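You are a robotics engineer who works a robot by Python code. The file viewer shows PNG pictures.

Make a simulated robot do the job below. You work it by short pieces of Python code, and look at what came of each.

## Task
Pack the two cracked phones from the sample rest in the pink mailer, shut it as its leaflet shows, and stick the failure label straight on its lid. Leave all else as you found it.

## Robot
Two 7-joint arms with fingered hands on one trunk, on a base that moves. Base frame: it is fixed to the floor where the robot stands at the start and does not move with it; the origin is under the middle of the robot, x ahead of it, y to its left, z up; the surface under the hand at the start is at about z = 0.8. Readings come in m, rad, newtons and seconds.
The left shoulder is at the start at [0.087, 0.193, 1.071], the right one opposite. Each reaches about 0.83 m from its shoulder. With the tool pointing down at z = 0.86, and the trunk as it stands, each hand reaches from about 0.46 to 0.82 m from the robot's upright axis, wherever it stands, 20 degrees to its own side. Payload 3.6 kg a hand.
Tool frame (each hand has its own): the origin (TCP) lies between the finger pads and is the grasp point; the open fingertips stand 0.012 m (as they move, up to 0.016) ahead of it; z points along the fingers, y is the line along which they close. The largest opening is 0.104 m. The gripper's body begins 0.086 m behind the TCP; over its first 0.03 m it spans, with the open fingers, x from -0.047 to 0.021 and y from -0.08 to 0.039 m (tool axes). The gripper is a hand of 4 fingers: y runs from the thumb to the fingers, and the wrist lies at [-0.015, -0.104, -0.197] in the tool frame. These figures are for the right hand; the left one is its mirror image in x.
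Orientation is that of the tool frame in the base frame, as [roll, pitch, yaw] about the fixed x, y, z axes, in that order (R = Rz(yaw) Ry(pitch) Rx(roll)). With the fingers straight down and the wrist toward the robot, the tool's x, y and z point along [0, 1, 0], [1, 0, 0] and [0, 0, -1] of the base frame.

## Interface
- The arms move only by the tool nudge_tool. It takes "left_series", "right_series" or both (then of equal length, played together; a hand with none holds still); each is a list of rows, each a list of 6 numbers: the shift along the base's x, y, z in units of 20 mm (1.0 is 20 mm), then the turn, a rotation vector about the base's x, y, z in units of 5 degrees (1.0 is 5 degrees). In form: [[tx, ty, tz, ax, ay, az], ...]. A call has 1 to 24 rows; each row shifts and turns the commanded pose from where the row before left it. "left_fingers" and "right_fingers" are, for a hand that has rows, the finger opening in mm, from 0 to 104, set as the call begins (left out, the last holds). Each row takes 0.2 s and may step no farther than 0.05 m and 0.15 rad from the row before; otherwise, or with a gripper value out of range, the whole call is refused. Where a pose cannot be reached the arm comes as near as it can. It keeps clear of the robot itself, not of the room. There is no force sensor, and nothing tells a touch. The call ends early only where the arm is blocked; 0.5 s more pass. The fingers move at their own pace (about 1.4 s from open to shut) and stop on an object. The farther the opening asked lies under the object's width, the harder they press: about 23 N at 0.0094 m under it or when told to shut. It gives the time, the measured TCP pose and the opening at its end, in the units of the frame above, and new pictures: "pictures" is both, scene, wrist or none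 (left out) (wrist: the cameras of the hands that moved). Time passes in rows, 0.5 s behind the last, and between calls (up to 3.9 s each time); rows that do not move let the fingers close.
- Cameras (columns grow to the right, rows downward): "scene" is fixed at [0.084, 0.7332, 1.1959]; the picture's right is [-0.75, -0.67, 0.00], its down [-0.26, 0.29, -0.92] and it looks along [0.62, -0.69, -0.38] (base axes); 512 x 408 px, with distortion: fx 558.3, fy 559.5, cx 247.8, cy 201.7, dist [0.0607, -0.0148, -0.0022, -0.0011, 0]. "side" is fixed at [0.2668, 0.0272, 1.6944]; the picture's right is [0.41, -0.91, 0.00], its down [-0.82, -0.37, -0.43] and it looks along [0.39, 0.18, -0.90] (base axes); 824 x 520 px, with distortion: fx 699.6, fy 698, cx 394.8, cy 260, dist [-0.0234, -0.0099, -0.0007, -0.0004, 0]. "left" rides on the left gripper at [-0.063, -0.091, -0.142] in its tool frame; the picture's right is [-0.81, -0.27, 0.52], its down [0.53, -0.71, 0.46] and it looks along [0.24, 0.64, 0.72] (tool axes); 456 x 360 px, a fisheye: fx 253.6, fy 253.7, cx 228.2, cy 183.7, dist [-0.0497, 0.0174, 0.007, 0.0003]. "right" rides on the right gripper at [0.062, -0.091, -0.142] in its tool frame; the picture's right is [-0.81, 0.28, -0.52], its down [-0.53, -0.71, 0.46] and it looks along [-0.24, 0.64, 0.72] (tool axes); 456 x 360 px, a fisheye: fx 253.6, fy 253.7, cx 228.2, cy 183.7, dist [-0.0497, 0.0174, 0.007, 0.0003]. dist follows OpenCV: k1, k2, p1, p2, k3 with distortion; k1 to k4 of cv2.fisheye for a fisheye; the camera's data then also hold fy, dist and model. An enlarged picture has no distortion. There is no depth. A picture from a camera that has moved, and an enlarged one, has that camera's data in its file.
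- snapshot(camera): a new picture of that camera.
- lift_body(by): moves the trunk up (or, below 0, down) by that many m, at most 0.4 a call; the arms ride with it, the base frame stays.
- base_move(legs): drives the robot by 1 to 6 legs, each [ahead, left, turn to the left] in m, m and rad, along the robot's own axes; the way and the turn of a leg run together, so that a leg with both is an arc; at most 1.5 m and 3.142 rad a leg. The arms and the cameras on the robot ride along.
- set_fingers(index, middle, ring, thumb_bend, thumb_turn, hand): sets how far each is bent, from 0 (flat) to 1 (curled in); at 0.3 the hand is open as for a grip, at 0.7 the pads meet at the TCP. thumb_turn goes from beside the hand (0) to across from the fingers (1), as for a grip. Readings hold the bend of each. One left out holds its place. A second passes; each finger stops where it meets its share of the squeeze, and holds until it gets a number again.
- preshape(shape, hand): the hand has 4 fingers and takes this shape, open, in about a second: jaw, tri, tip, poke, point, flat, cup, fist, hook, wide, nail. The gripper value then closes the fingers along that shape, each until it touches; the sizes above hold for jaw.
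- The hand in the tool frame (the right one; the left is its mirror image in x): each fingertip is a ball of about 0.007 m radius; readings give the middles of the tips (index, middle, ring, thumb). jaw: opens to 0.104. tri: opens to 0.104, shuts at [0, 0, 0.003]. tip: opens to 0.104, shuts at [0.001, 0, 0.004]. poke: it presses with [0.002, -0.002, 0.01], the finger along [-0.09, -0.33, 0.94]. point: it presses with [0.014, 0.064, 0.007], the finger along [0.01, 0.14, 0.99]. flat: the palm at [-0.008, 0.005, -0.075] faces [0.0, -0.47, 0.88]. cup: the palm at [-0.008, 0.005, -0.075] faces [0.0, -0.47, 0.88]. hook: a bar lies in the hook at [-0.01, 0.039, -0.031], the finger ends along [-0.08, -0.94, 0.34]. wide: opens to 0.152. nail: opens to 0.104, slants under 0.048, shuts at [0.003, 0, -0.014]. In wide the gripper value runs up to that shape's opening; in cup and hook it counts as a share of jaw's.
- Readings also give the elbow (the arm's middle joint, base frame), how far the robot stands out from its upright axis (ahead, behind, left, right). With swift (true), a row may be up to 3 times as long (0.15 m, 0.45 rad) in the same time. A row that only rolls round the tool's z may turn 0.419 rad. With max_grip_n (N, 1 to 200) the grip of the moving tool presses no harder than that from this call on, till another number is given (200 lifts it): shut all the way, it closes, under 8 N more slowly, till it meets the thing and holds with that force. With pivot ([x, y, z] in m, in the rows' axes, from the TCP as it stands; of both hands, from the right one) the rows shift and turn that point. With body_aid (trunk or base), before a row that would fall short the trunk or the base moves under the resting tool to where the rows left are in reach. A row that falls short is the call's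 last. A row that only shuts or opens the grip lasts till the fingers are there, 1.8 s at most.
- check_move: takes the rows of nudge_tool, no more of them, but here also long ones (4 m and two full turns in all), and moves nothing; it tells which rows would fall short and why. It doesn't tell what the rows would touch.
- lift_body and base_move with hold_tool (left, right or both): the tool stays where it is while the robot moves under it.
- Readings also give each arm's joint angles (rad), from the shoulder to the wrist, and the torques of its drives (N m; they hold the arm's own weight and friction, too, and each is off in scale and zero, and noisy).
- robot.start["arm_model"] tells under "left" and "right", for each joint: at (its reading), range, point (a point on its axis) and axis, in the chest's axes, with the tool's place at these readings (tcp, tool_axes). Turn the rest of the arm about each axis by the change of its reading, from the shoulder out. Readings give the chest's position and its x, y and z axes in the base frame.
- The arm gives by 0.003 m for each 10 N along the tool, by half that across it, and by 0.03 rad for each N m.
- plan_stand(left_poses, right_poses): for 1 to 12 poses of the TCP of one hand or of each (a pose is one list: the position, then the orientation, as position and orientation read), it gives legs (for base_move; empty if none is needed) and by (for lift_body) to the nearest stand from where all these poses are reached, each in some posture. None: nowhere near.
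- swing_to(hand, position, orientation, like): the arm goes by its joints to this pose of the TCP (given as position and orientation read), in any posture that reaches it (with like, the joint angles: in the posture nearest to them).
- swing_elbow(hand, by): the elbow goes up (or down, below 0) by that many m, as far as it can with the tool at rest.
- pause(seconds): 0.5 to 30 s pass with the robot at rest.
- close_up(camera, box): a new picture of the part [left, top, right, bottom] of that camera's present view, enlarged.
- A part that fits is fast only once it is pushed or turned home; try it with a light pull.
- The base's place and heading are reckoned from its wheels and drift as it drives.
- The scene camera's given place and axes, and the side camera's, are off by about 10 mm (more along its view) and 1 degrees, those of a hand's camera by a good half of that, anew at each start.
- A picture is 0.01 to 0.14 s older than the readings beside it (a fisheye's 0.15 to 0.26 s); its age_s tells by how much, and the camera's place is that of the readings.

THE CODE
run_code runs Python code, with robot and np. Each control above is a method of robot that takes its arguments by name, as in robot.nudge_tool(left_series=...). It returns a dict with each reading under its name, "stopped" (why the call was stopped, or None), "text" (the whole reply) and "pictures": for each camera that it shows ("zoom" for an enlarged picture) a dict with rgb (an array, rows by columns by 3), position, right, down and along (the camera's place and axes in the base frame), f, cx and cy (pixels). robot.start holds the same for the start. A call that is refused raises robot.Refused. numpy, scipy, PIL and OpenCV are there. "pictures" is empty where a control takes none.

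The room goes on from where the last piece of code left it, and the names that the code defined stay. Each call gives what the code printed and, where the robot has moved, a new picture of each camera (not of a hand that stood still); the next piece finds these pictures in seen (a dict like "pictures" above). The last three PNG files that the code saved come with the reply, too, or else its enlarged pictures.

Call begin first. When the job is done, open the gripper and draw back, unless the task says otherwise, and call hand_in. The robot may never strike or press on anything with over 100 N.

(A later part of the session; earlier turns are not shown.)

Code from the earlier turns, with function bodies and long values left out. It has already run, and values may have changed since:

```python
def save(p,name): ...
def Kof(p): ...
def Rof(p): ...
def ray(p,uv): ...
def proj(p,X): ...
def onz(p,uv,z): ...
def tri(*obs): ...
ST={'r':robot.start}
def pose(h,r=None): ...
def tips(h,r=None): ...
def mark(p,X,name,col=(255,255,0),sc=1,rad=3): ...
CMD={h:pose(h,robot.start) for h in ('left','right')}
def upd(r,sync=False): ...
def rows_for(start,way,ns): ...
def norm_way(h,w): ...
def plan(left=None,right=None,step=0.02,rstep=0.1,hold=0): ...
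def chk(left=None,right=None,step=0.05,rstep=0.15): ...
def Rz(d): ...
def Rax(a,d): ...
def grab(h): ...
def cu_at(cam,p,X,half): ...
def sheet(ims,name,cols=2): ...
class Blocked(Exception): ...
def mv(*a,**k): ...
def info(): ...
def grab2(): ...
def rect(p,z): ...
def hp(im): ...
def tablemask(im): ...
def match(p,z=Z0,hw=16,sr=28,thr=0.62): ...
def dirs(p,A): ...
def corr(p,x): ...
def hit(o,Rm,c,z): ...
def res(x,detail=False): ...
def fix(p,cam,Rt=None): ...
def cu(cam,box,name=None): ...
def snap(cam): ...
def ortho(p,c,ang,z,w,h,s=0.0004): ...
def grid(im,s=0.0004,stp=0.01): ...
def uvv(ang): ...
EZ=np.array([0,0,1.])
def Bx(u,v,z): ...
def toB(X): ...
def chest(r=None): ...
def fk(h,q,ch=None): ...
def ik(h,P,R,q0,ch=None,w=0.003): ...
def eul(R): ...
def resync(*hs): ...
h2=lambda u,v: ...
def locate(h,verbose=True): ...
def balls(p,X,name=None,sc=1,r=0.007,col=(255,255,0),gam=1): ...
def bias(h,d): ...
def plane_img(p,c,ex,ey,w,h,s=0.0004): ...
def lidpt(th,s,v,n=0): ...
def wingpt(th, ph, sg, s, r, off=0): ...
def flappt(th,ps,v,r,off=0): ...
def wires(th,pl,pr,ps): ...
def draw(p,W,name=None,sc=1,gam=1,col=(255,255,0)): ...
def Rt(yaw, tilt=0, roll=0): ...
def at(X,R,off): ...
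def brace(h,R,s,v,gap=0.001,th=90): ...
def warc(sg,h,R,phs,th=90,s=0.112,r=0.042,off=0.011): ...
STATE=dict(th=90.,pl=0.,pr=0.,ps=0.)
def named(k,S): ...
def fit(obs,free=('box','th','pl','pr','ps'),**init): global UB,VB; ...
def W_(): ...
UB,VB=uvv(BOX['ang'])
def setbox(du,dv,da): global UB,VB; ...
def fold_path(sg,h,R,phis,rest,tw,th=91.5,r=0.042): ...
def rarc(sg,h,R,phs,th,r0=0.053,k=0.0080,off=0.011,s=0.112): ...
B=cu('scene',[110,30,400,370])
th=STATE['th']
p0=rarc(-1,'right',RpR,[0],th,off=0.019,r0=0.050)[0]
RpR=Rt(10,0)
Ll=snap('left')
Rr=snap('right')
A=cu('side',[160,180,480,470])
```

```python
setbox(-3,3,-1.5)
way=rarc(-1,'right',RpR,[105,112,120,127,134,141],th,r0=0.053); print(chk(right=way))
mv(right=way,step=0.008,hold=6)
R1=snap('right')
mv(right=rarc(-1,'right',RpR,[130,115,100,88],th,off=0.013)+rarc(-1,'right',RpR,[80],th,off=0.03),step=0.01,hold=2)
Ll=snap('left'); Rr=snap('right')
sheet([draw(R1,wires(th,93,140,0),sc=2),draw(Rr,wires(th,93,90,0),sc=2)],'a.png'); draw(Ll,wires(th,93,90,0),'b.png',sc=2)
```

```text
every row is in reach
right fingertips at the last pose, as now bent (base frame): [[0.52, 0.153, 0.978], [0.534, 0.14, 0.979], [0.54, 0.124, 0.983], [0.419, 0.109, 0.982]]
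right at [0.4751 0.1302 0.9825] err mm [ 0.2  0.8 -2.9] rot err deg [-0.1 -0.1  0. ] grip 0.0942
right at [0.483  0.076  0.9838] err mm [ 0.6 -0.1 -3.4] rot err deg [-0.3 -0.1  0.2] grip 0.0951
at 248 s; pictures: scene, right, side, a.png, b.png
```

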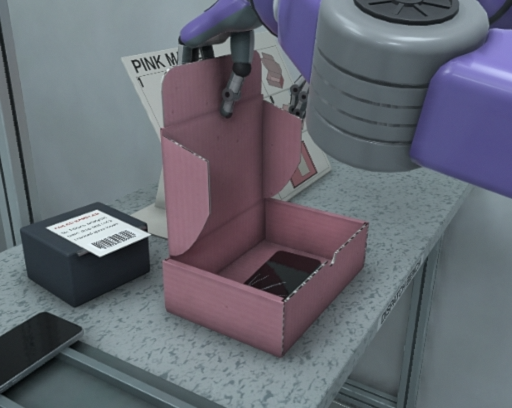

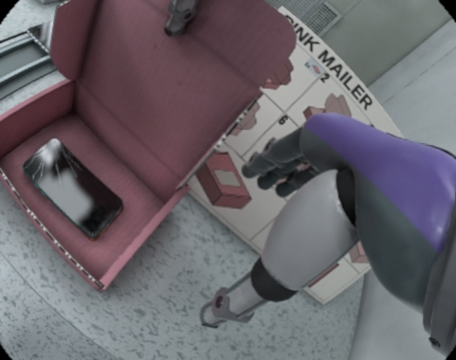

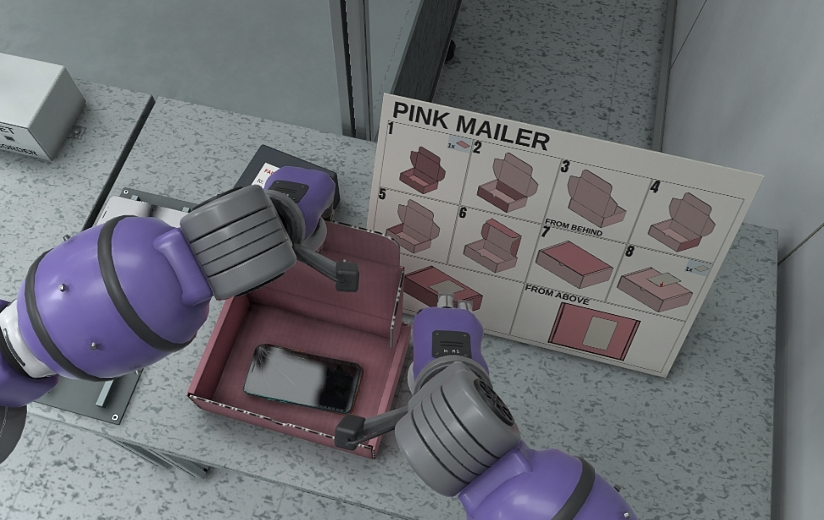

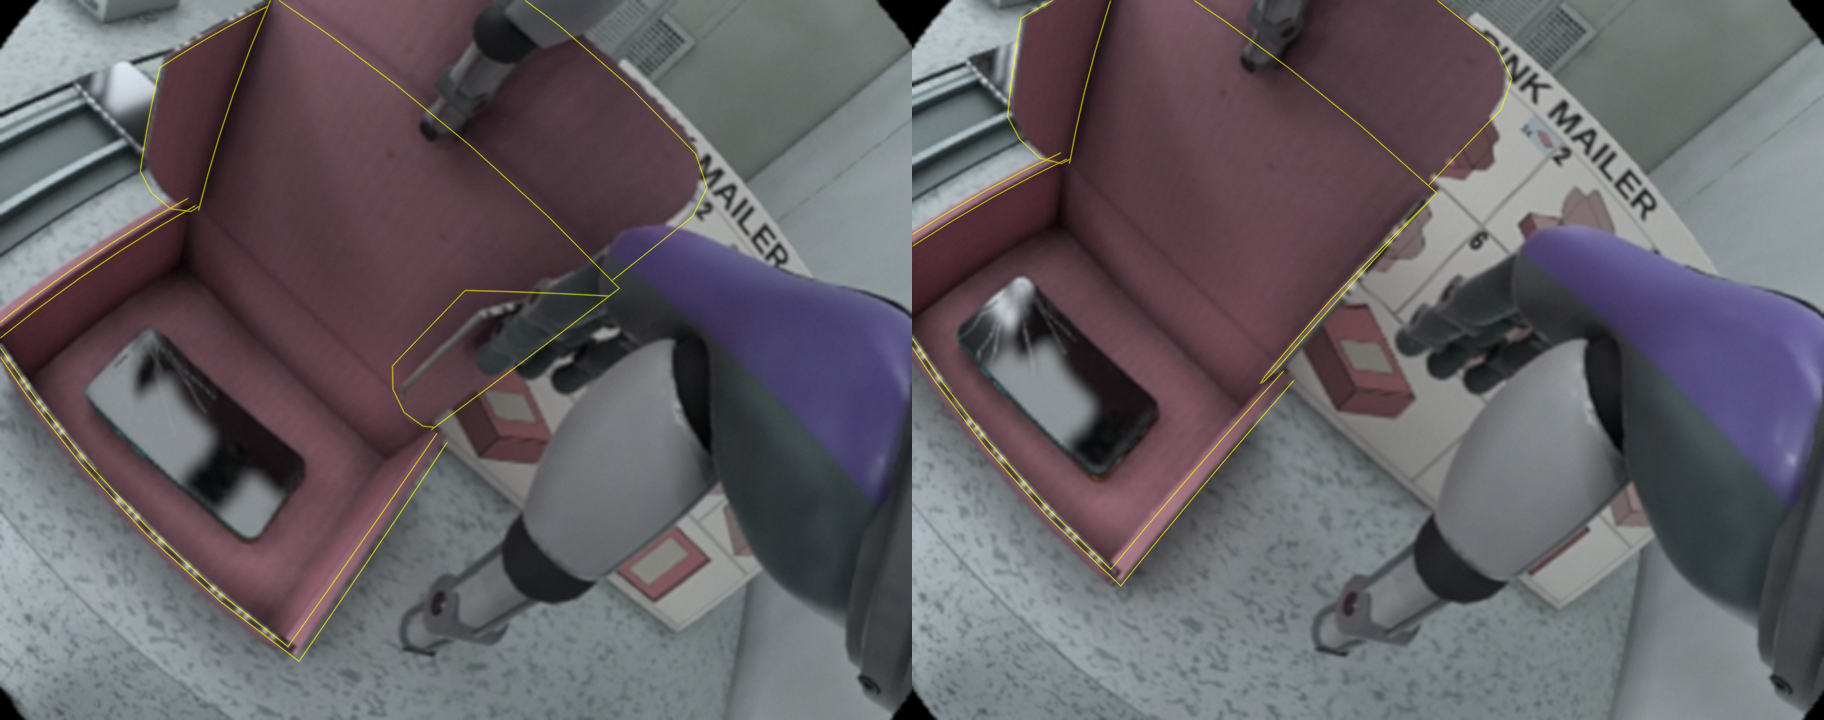

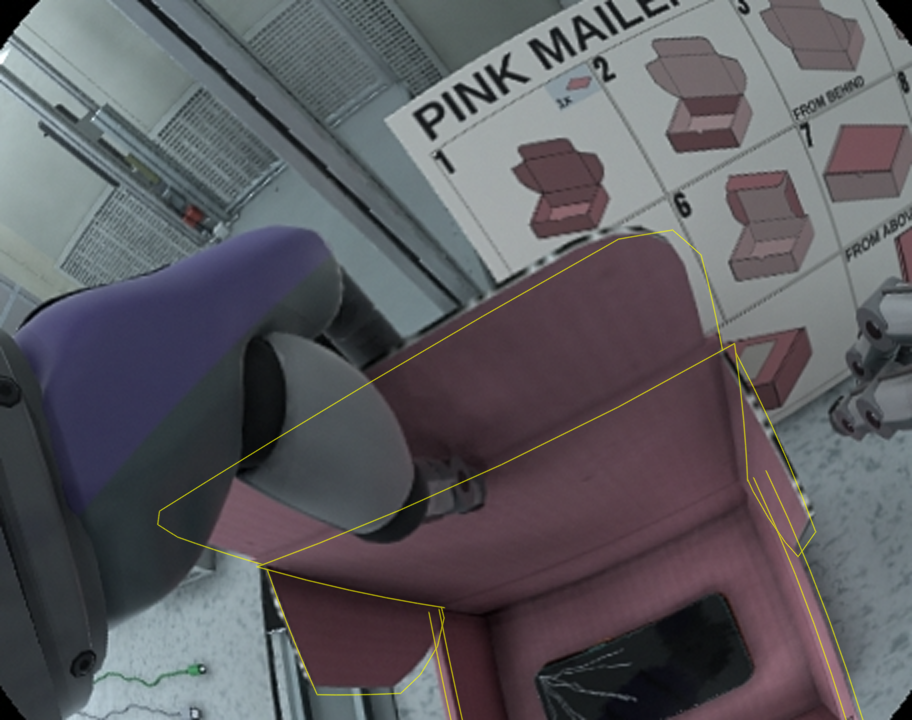

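```python
P=CMD['right'][0]
mv(right=[(P-VB*0.02+EZ*0.02,None),(Bx(-0.05,-0.22,1.03),Rt(8,0))],step=0.02)
mv(left=(None,None),lf=40,hold=3)
mv(left=(CMD['left'][0]+EZ*0.040,Rt(0,0)),step=0.012)
A=cu('side',[160,180,480,470]); B=cu('scene',[110,30,400,370]); balls(A,[],'a.png'); balls(B,[],'b.png')
```

```text
right at [0.4436 0.0058 1.0267] err mm [-1.5 -0.7 -3.3] rot err deg [ 0.1 -0.3  0.2] grip 0.0951
left at [0.5498 0.2394 1.0255] err mm [0.5 1.2 0.5] rot err deg [-0.   0.1 -0.1] grip 0.0394
left at [0.5494 0.239  1.0652] err mm [0.1 0.8 0.2] rot err deg [0.  0.3 0.1] grip 0.0394
at 255 s; pictures: scene, right, left, side, a.png, b.png
```

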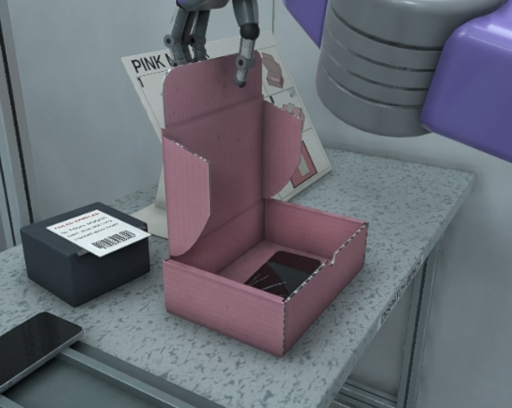

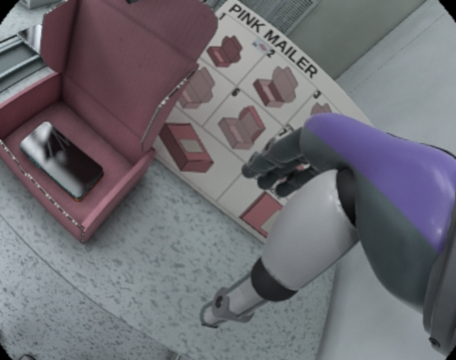

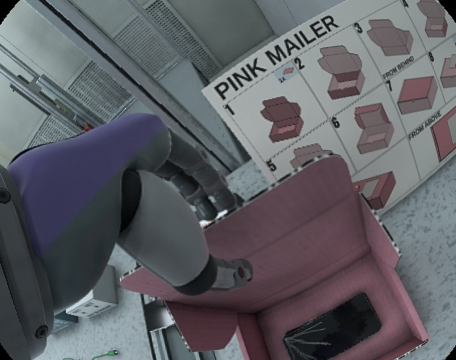

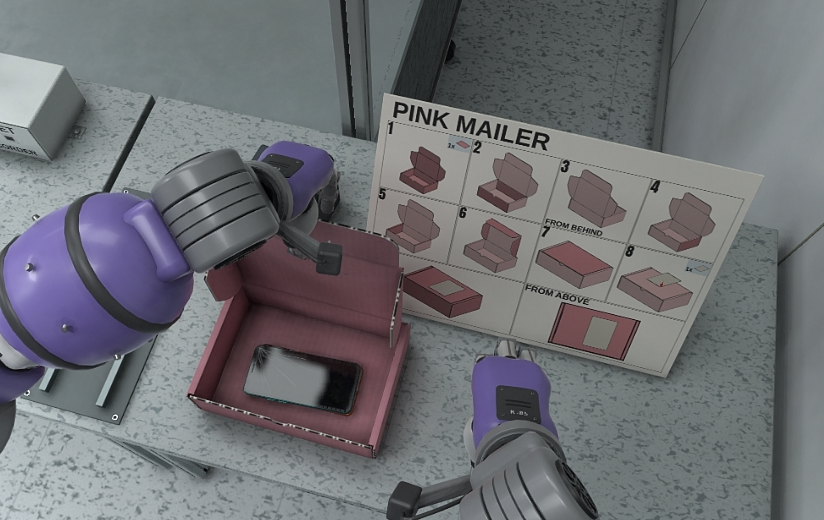

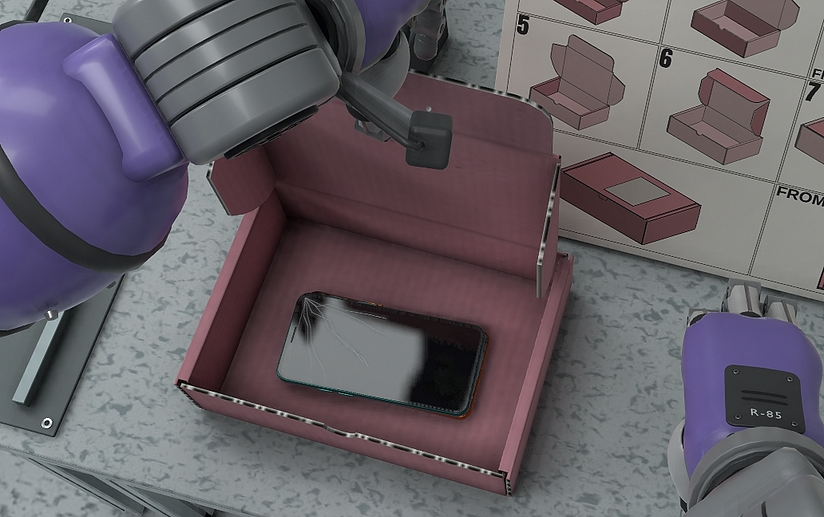

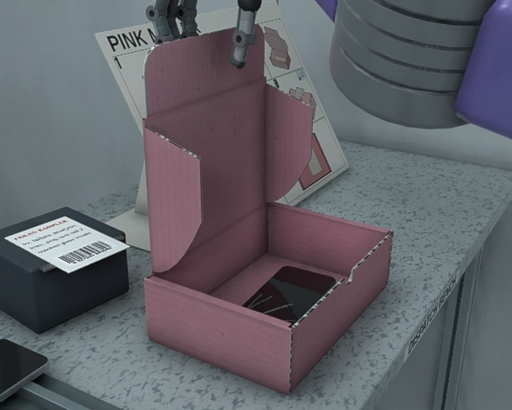

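```python
fit([(A,{'FL':(176,383),'FR':(515,476),'BR':(574,256),'wR':(540,263),'wRb':(539,297),'lR':(559,156),'wL':(209,178),'wLb':(229,214)}),(B,{'BL':(144,279),'FL':(291,328),'FR':(392,232),'wL':(200,157),'lL':(144,121),'wR':(313,106)})],free=('box','th','pl','pr'),pr=90)
th0=STATE['th']
def fpinch(ps,lean,tilt,r=0.042):
    R=Rt(0,tilt); return at(flappt(th0+lean,ps,-0.005,r,0.0015),R,[0,-0.002,0.003])
traj=[fpinch(0,0,0),fpinch(3,0,12),fpinch(12,0,24),fpinch(25,1,36),fpinch(40,2,48),fpinch(55,4,58),fpinch(70,6,65),fpinch(85,8,68),fpinch(100,10,70)]
print(chk(left=traj))
q=np.array(ST['r']['left_joint angles'])
for P,R in traj: q,e=ik('left',P,R,q); print(q,round(e,4),toB(fk('left',q)[2][3]))
```

```text
box du,dv mm -0.1 3.7 dang -1.0 {'th': np.float64(90.5), 'pl': np.float64(93.2), 'pr': np.float64(87.3), 'ps': 0.0} res mm [ 0.4  0.1 -2.   0.9 -0.2 -0.5 -0.1  0.5  0.4  0.6  1.  -0.8 -0.7 -0.3  0.7  1.7  0.7 -0.3 -0.3  0.6 -0.2 -2.   0.2  2.  -1.  -1.4 -1.1  1.3]
every row is in reach
left fingertips at the last pose, as now bent (base frame): [[0.543, 0.233, 1.051], [0.54, 0.25, 1.051], [0.534, 0.265, 1.054], [0.522, 0.236, 1.0]]
[ 2.3915  0.105  -1.2463  1.0264  1.0819 -1.565   0.8337] 0.0 [-0.1992  0.2059  1.1516]
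[ 2.3468  0.2217 -1.2764  1.3416  0.9159 -1.5111  1.0206] 0.0 [-0.1992  0.2421  1.1367]
[ 2.3045  0.3059 -1.3189  1.5946  0.7054 -1.4879  1.1896] 0.0 [-0.2016  0.2677  1.122 ]
[ 2.2566  0.361  -1.3806  1.7811  0.4529 -1.4871  1.3359] 0.0 [-0.2038  0.2841  1.1053]
[ 2.201   0.3939 -1.4661  1.9098  0.1638 -1.5087  1.464 ] 0.0 [-0.2053  0.2936  1.086 ]
[ 2.1499  0.4042 -1.5561  1.953  -0.0978 -1.5259  1.5613] 0.0 [-0.2061  0.2965  1.0681]
[ 2.109   0.4024 -1.6281  1.9483 -0.2902 -1.5401  1.633 ] 0.0 [-0.2065  0.296   1.0538]
[ 2.0822  0.3974 -1.6668  1.9274 -0.3839 -1.5436  1.6743] 0.0 [-0.2067  0.2945  1.0447]
[ 2.0585  0.3902 -1.6967  1.8961 -0.4524 -1.54    1.7113] 0.0 [-0.2069  0.2925  1.0367]
at 257 s; pictures: scene, side
```

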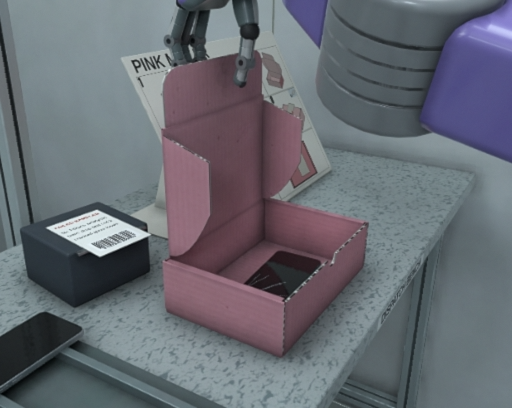

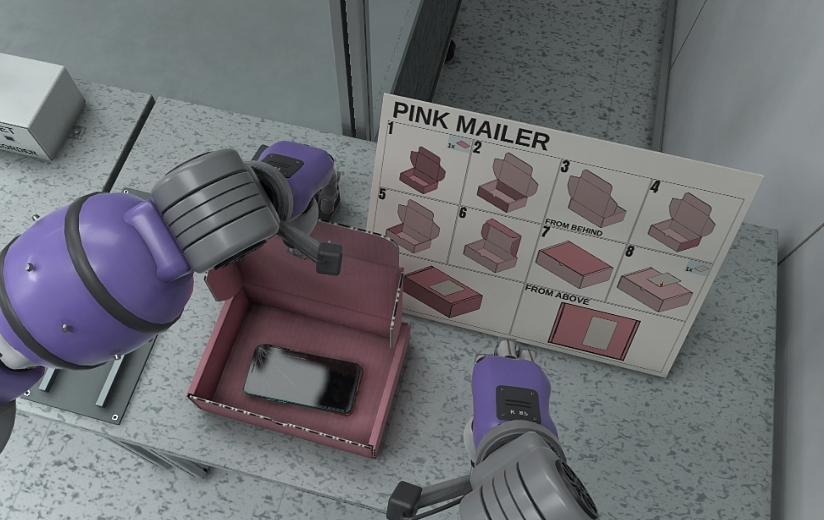

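```python
mv(left=traj[0],step=0.005)
mv(left=(None,None),lf=0,hold=4,max_grip_n=16)
mv(left=[fpinch(3,0,12),fpinch(12,0,24),fpinch(25,1,38),fpinch(40,2,52),fpinch(55,4,62)],step=0.006,rstep=0.06)
B=cu('scene',[110,10,400,350]); Rr=snap('right')
draw(B,wires(th0+4,93,87,55),'a.png'); draw(Rr,wires(th0+4,93,87,55),'b.png',sc=2)
```

```text
left at [0.5491 0.2399 1.0707] err mm [-0.8 -0.6  0.7] rot err deg [-0.   0.2  0.1] grip 0.0394
left at [0.5485 0.2391 1.0707] err mm [-1.4 -1.4  0.7] rot err deg [-0.1 -0.1 -0.1] grip 0.0003
left at [0.5238 0.2376 1.0587] err mm [-0.2  1.1  3.1] rot err deg [ 0.   0.2 -0.2] grip 0.0009
at 268 s; pictures: scene, left, side, a.png, b.png
```

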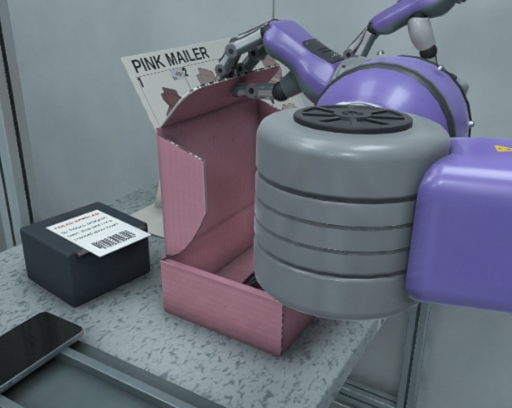

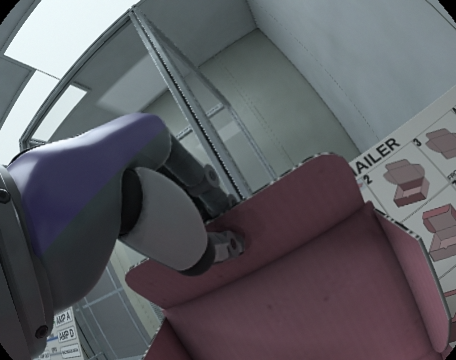

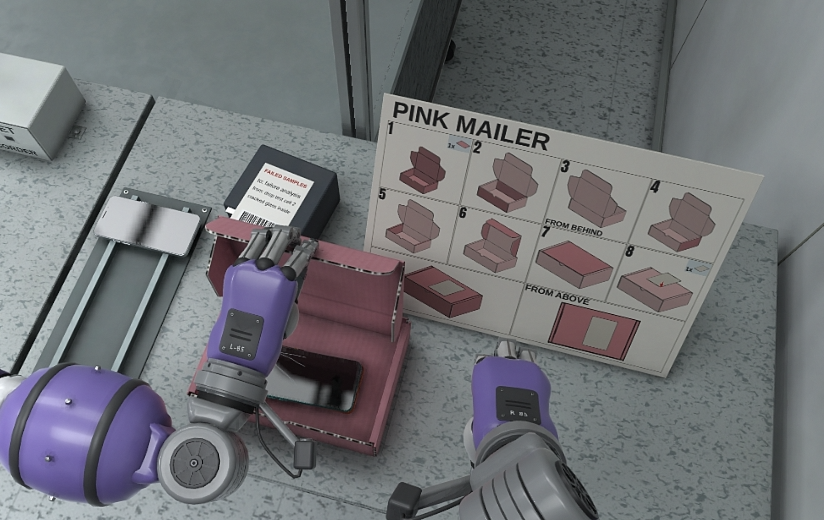

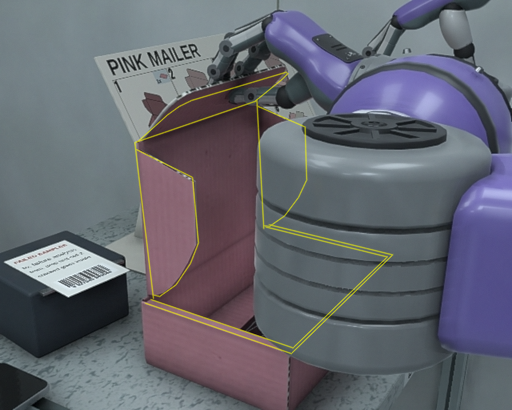

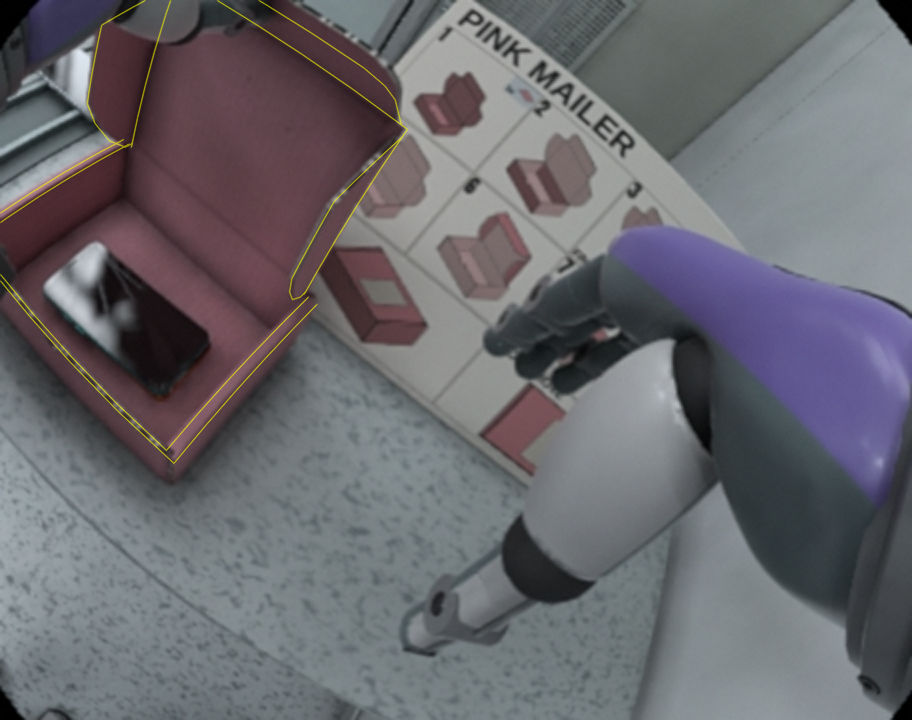

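```python
way=[fpinch(70,6,72),fpinch(85,9,80),fpinch(100,12,86),fpinch(115,16,90)]
print(chk(left=way))
mv(left=way,step=0.006,rstep=0.06); info()
B=cu('scene',[110,10,400,350]); Rr=snap('right'); Ll=snap('left')
draw(B,wires(th0+16,93,87,115),'a.png'); draw(Rr,wires(th0+16,93,87,115),'b.png',sc=2); draw(Ll,wires(th0+16,93,87,115),'c.png',sc=2,gam=0.7)
```

```text
every row is in reach
left fingertips at the last pose, as now bent (base frame): [[0.549, 0.233, 1.02], [0.545, 0.251, 1.021], [0.541, 0.267, 1.021], [0.547, 0.24, 1.007]]
left at [0.5434 0.2386 1.0182] err mm [-0.6 -1.   2.3] rot err deg [ 0.1  0.  -0.1] grip 0.0
left_elbow [0.2216, 0.4674, 1.0133]
right_elbow [0.2107, -0.2665, 1.1137]
stands out [0.675, 0.284, 0.327, 0.53]
robot x, y, heading [-0.1121, 0.1428, 0.173]
chest position [-0.0431, 0.1553, 1.0812]
left_joint angles [2.007, 0.305, -1.873, 1.637, -0.86, -1.613, 1.96]
right_joint angles [2.375, 1.107, -1.3, 2.004, -1.756, 1.485, -2.36]
at 273 s; pictures: scene, left, side, a.png, b.png, c.png
```

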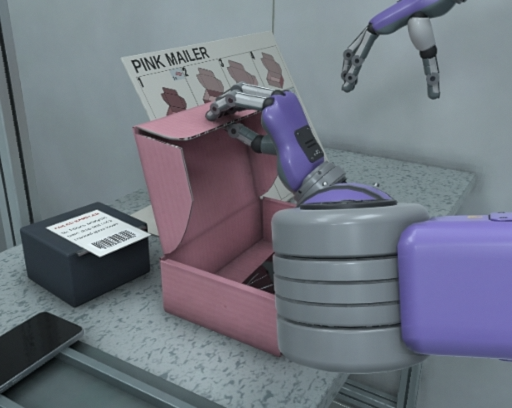

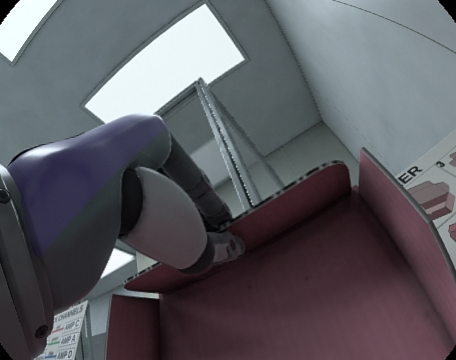

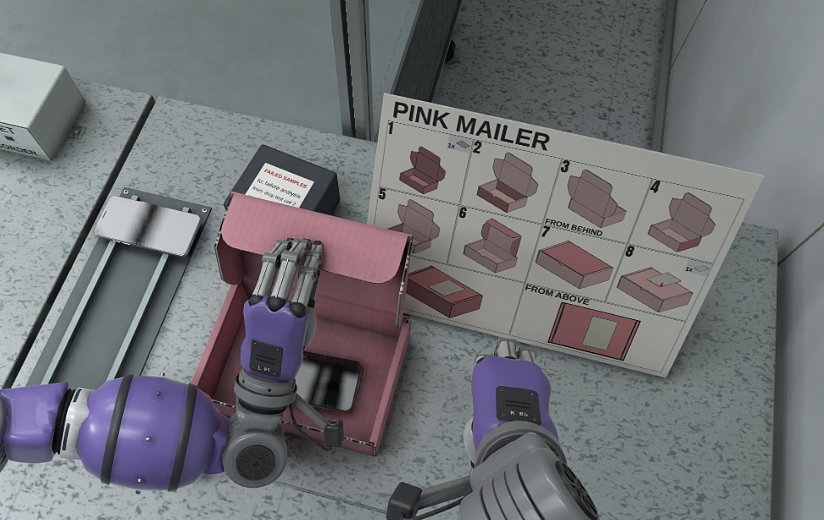

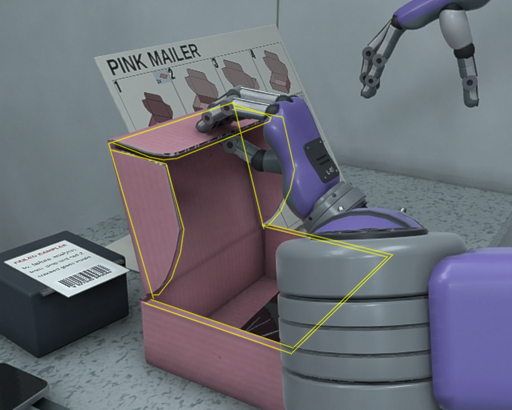

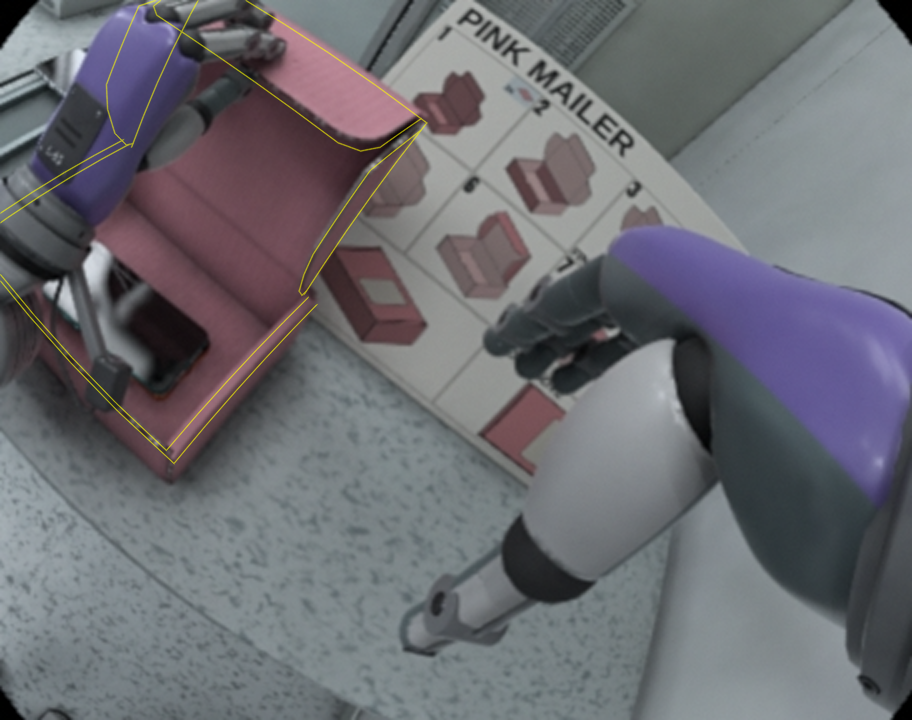

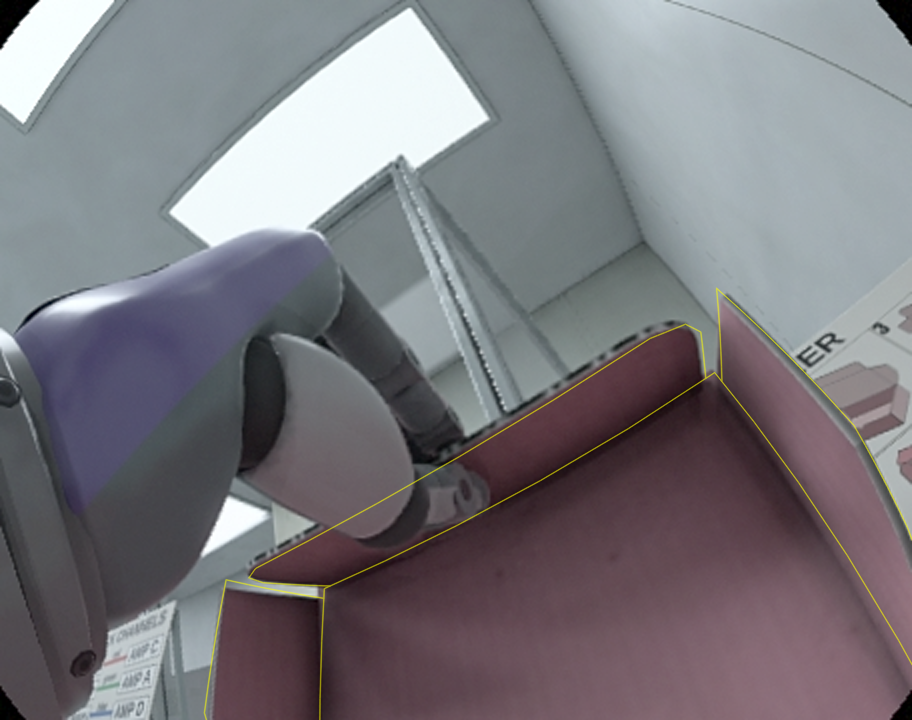

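```python
mv(left=[fpinch(100,10,80),fpinch(85,4,74),fpinch(77,1,72)],step=0.006,rstep=0.06)
mv(left=(None,None),lf=50,hold=3)
P,R=CMD['left']
mv(left=(P-R[:,2]*0.05,R),step=0.01)
B=cu('scene',[110,10,400,350]); A=cu('side',[160,180,480,470])
draw(B,wires(th0,93,87,75),'a.png'); draw(A,wires(th0,93,87,75),'b.png')
```

```text
left at [0.5072 0.2336 1.0396] err mm [ 0.5 -0.2 -0.2] rot err deg [-0.1  0.2 -0.1] grip 0.0
left at [0.5069 0.2333 1.04  ] err mm [ 0.2 -0.5  0.2] rot err deg [-0.   0.1  0. ] grip 0.049
left at [0.4594 0.2266 1.0546] err mm [-0.3  0.  -0.6] rot err deg [-0.   0.1  0. ] grip 0.049
at 282 s; pictures: scene, left, side, a.png, b.png
```

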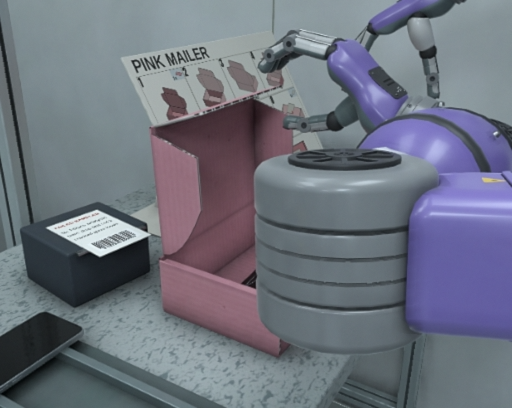

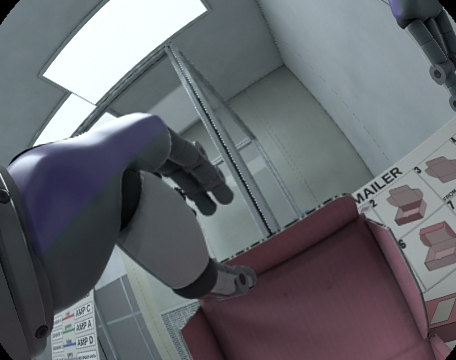

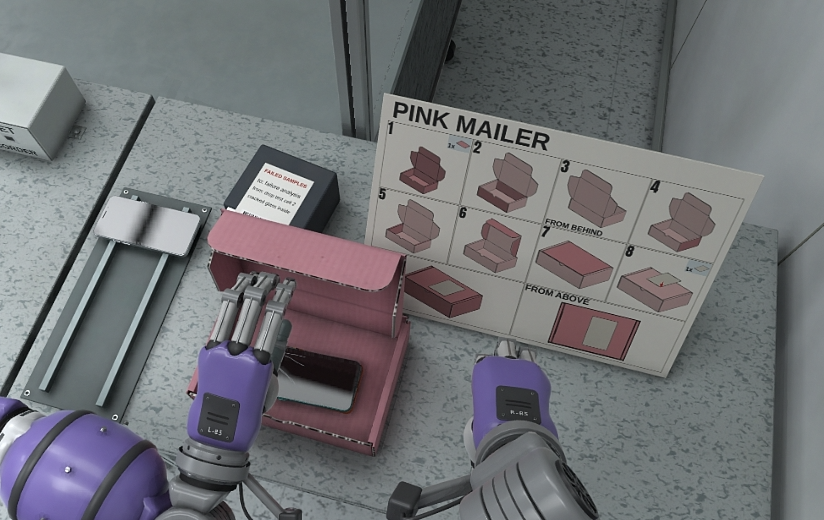

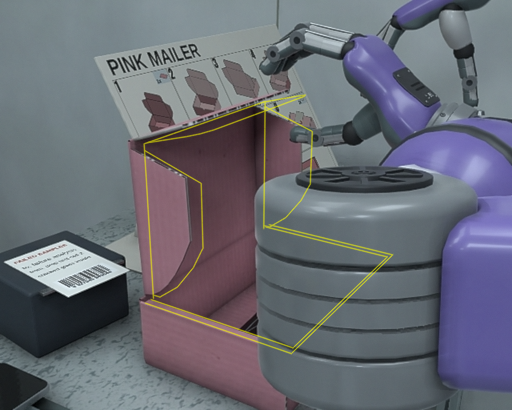

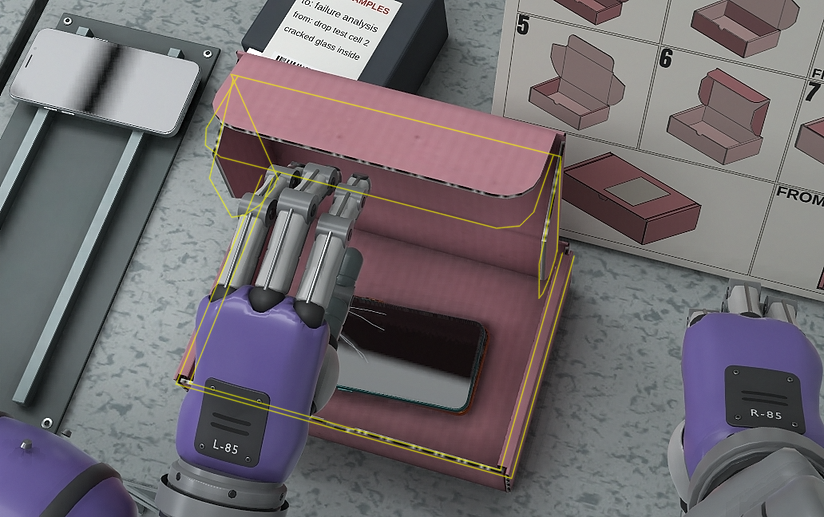

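```python
fit([(A,{'FL':(176,379),'FR':(513,472),'BR':(572,250),'wR':(543,246),'wRb':(541,285),'lR':(565,137),'lL':(239,53),'fR':(510,195),'fL':(228,127)}),(B,{'BL':(141,300),'wL':(188,179),'lL':(131,141)})],ps=72)
th=STATE['th']
mv(left=(Bx(-0.03,0.0,1.09),Rt(0,25)),lf=104,step=0.015,rstep=0.1)
def fpush(ps,th,off=0.0105,tilt=25,r0=0.058,k=0.0075,h='left',v=0.004):
    o=np.array(ST['r'][h+'_fingertips'])[1]
    return at(flappt(th,ps,v,r0-k*np.radians(ps),off),Rt(0,tilt),o)
p0=fpush(STATE['ps'],th,off=0.025)
print(chk(left=[p0]+[fpush(p,th) for p in (75,100,125,150)]))
mv(left=[(p0[0]+EZ*0.02,p0[1]),p0],step=0.012)
mv(left=[fpush(p,th) for p in range(75,116,5)],step=0.008)
B=cu('scene',[110,10,400,350]); Rr=snap('right'); Ll=snap('left')
draw(B,wires(th,93,87,115),'a.png'); draw(Rr,wires(th,93,87,115),'b.png',sc=2); draw(Ll,wires(th,93,87,115),'c.png',sc=2,gam=0.7)
```

```text
box du,dv mm 3.4 4.1 dang -1.0 {'th': np.float64(94.0), 'pl': np.float64(91.1), 'pr': np.float64(88.0), 'ps': np.float64(70.6)} res mm [ 1.4 -0.9 -0.2  0.   1.7  0.6  0.1 -1.   0.1 -0.1  0.4 -0.4 -0.3  1.3 -4.   0.8 -0.9 -0.8  0.4  1.7 -0.3 -0.9  0.4  0.5]
left at [0.439  0.2289 1.0903] err mm [-0.5 -0.1  0.3] rot err deg [ 0.   0.2 -0.3] grip 0.0973
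every row is in reach
left fingertips at the last pose, as now bent (base frame): [[0.53, 0.229, 0.999], [0.528, 0.246, 0.998], [0.525, 0.263, 1.002], [0.422, 0.219, 0.951]]
left at [0.4705 0.2259 1.044 ] err mm [ 0.6 -0.7 -1.1] rot err deg [ 0.1  0.1 -0. ] grip 0.0973
left at [0.4613 0.2237 0.9984] err mm [ 0.3 -1.5  1.2] rot err deg [ 0.3 -0.3 -0.2] grip 0.0968
at 291 s; pictures: scene, left, side, a.png, b.png, c.png
```

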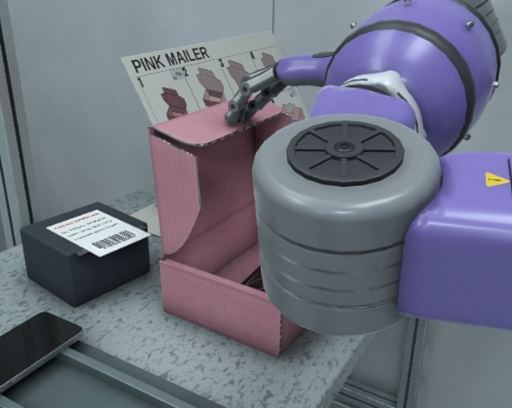

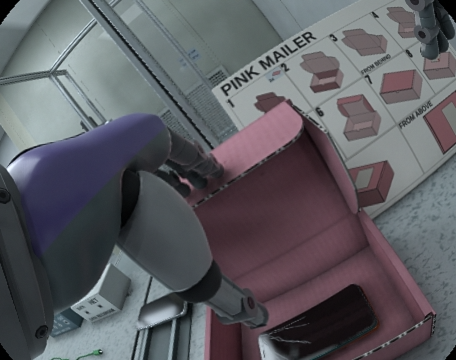

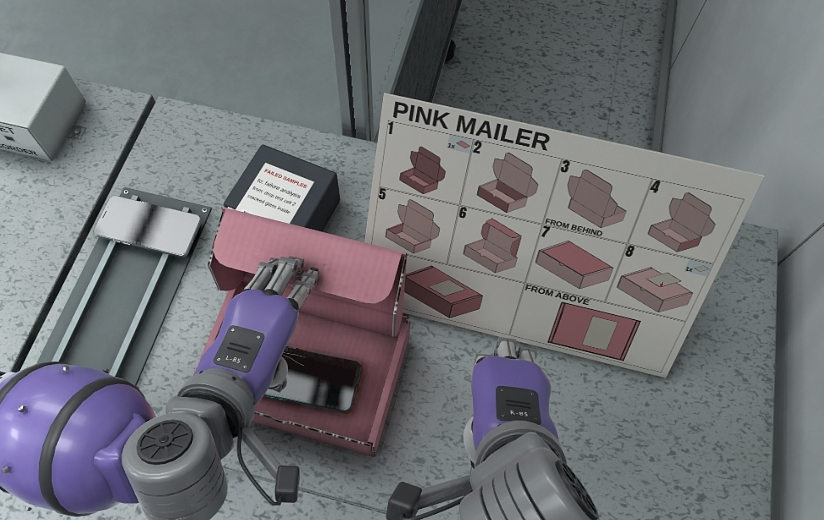

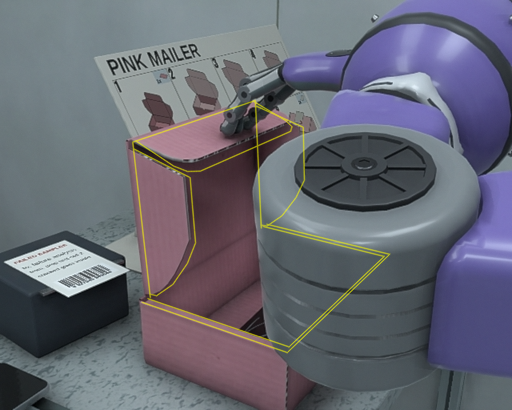

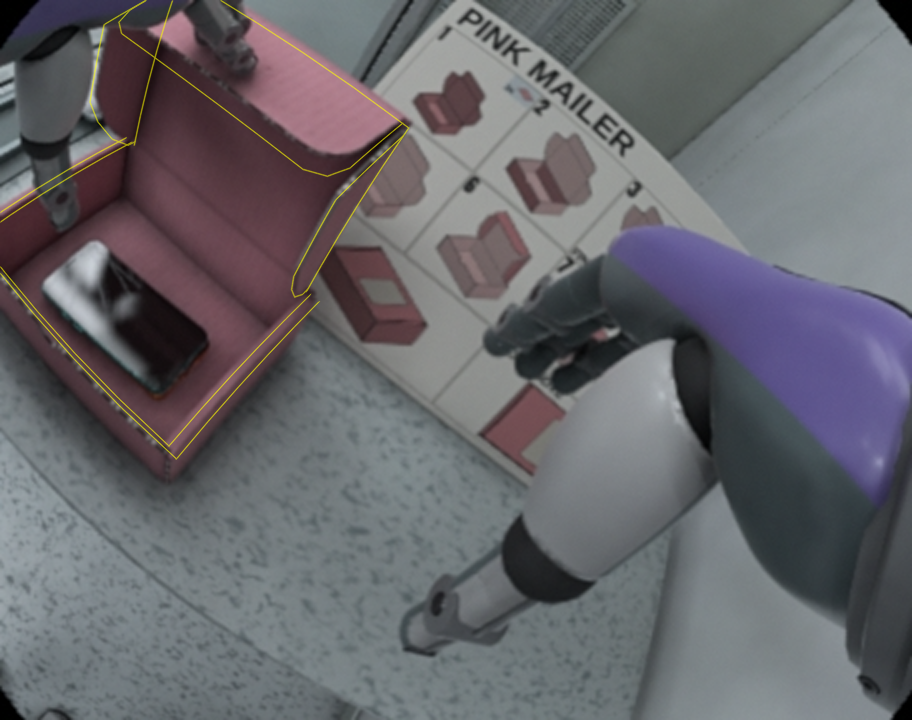

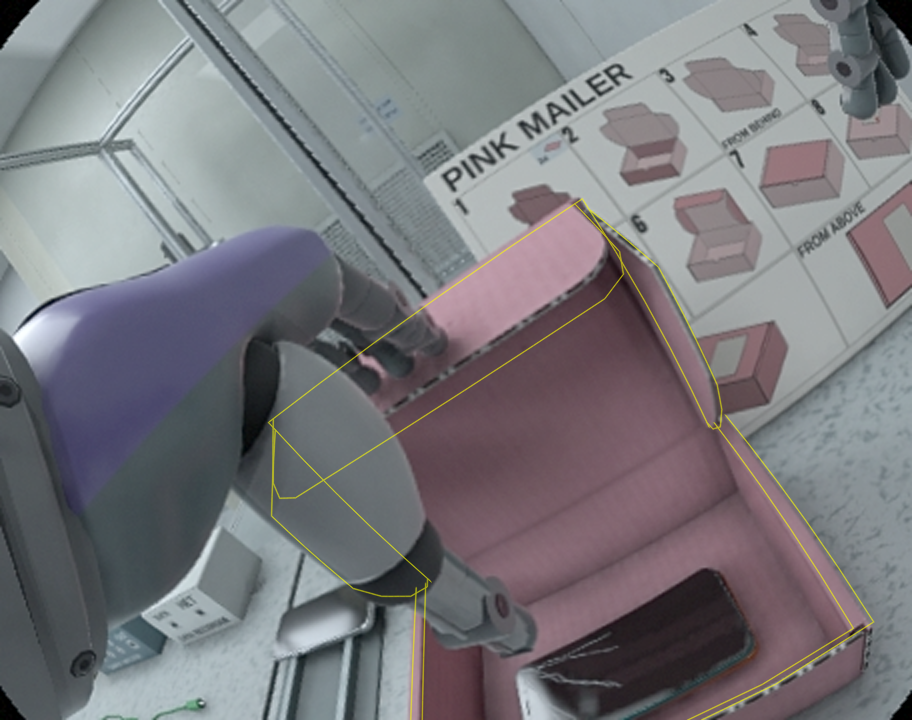

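```python
mv(left=[fpush(p,th,off=0.008,k=0.007) for p in range(118,139,5)],step=0.008)
B=cu('scene',[110,10,400,350]); Rr=snap('right'); Ll=snap('left')
draw(B,wires(th,91,88,135),'a.png'); draw(Rr,wires(th,91,88,135),'b.png',sc=2); draw(Ll,wires(th,91,88,135),'c.png',sc=2,gam=0.7)
```

```text
left at [0.4696 0.2264 0.9817] err mm [1.3 0.1 3.1] rot err deg [ 0.4 -0.8 -0.2] grip 0.0974
at 295 s; pictures: scene, left, side, a.png, b.png, c.png
```

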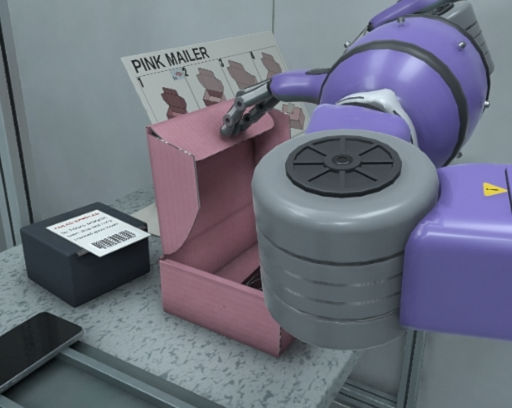

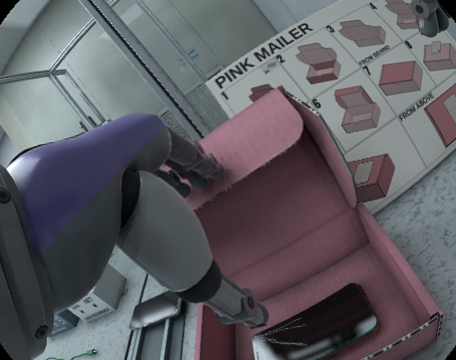

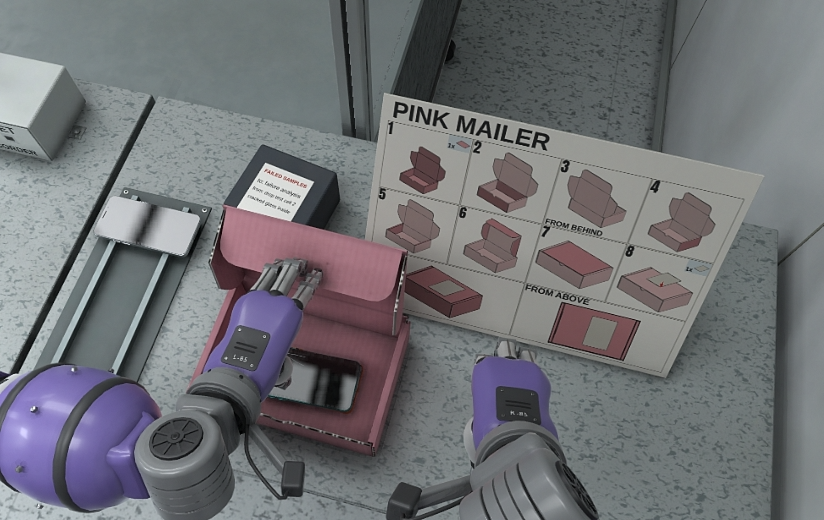

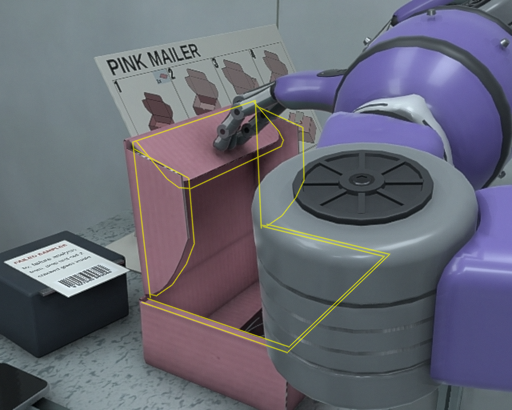

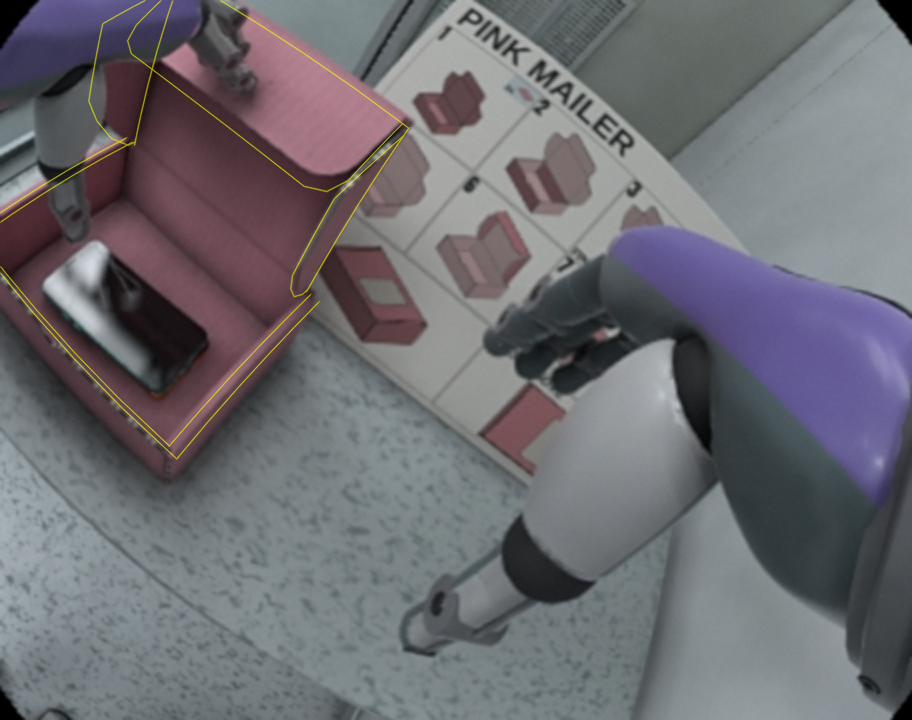

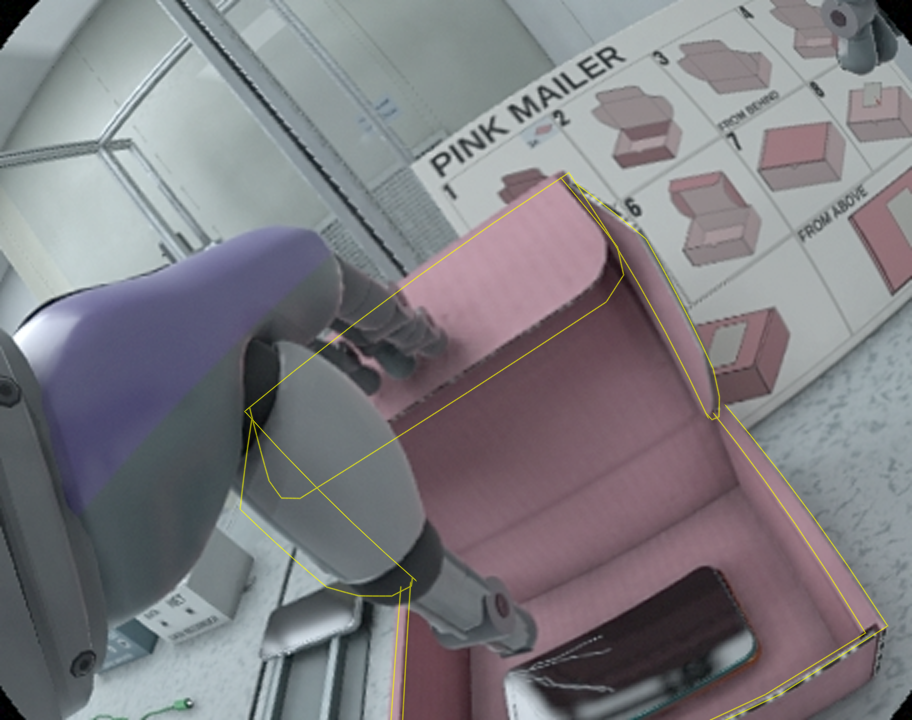

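```python
a=cu('scene',[135,105,225,195],'a.png'); b=cu('side',[195,195,275,295],'b.png'); c=cu('left',[255,75,365,215],'c.png')
```

```text
at 298 s; pictures: a.png, b.png, c.png
```

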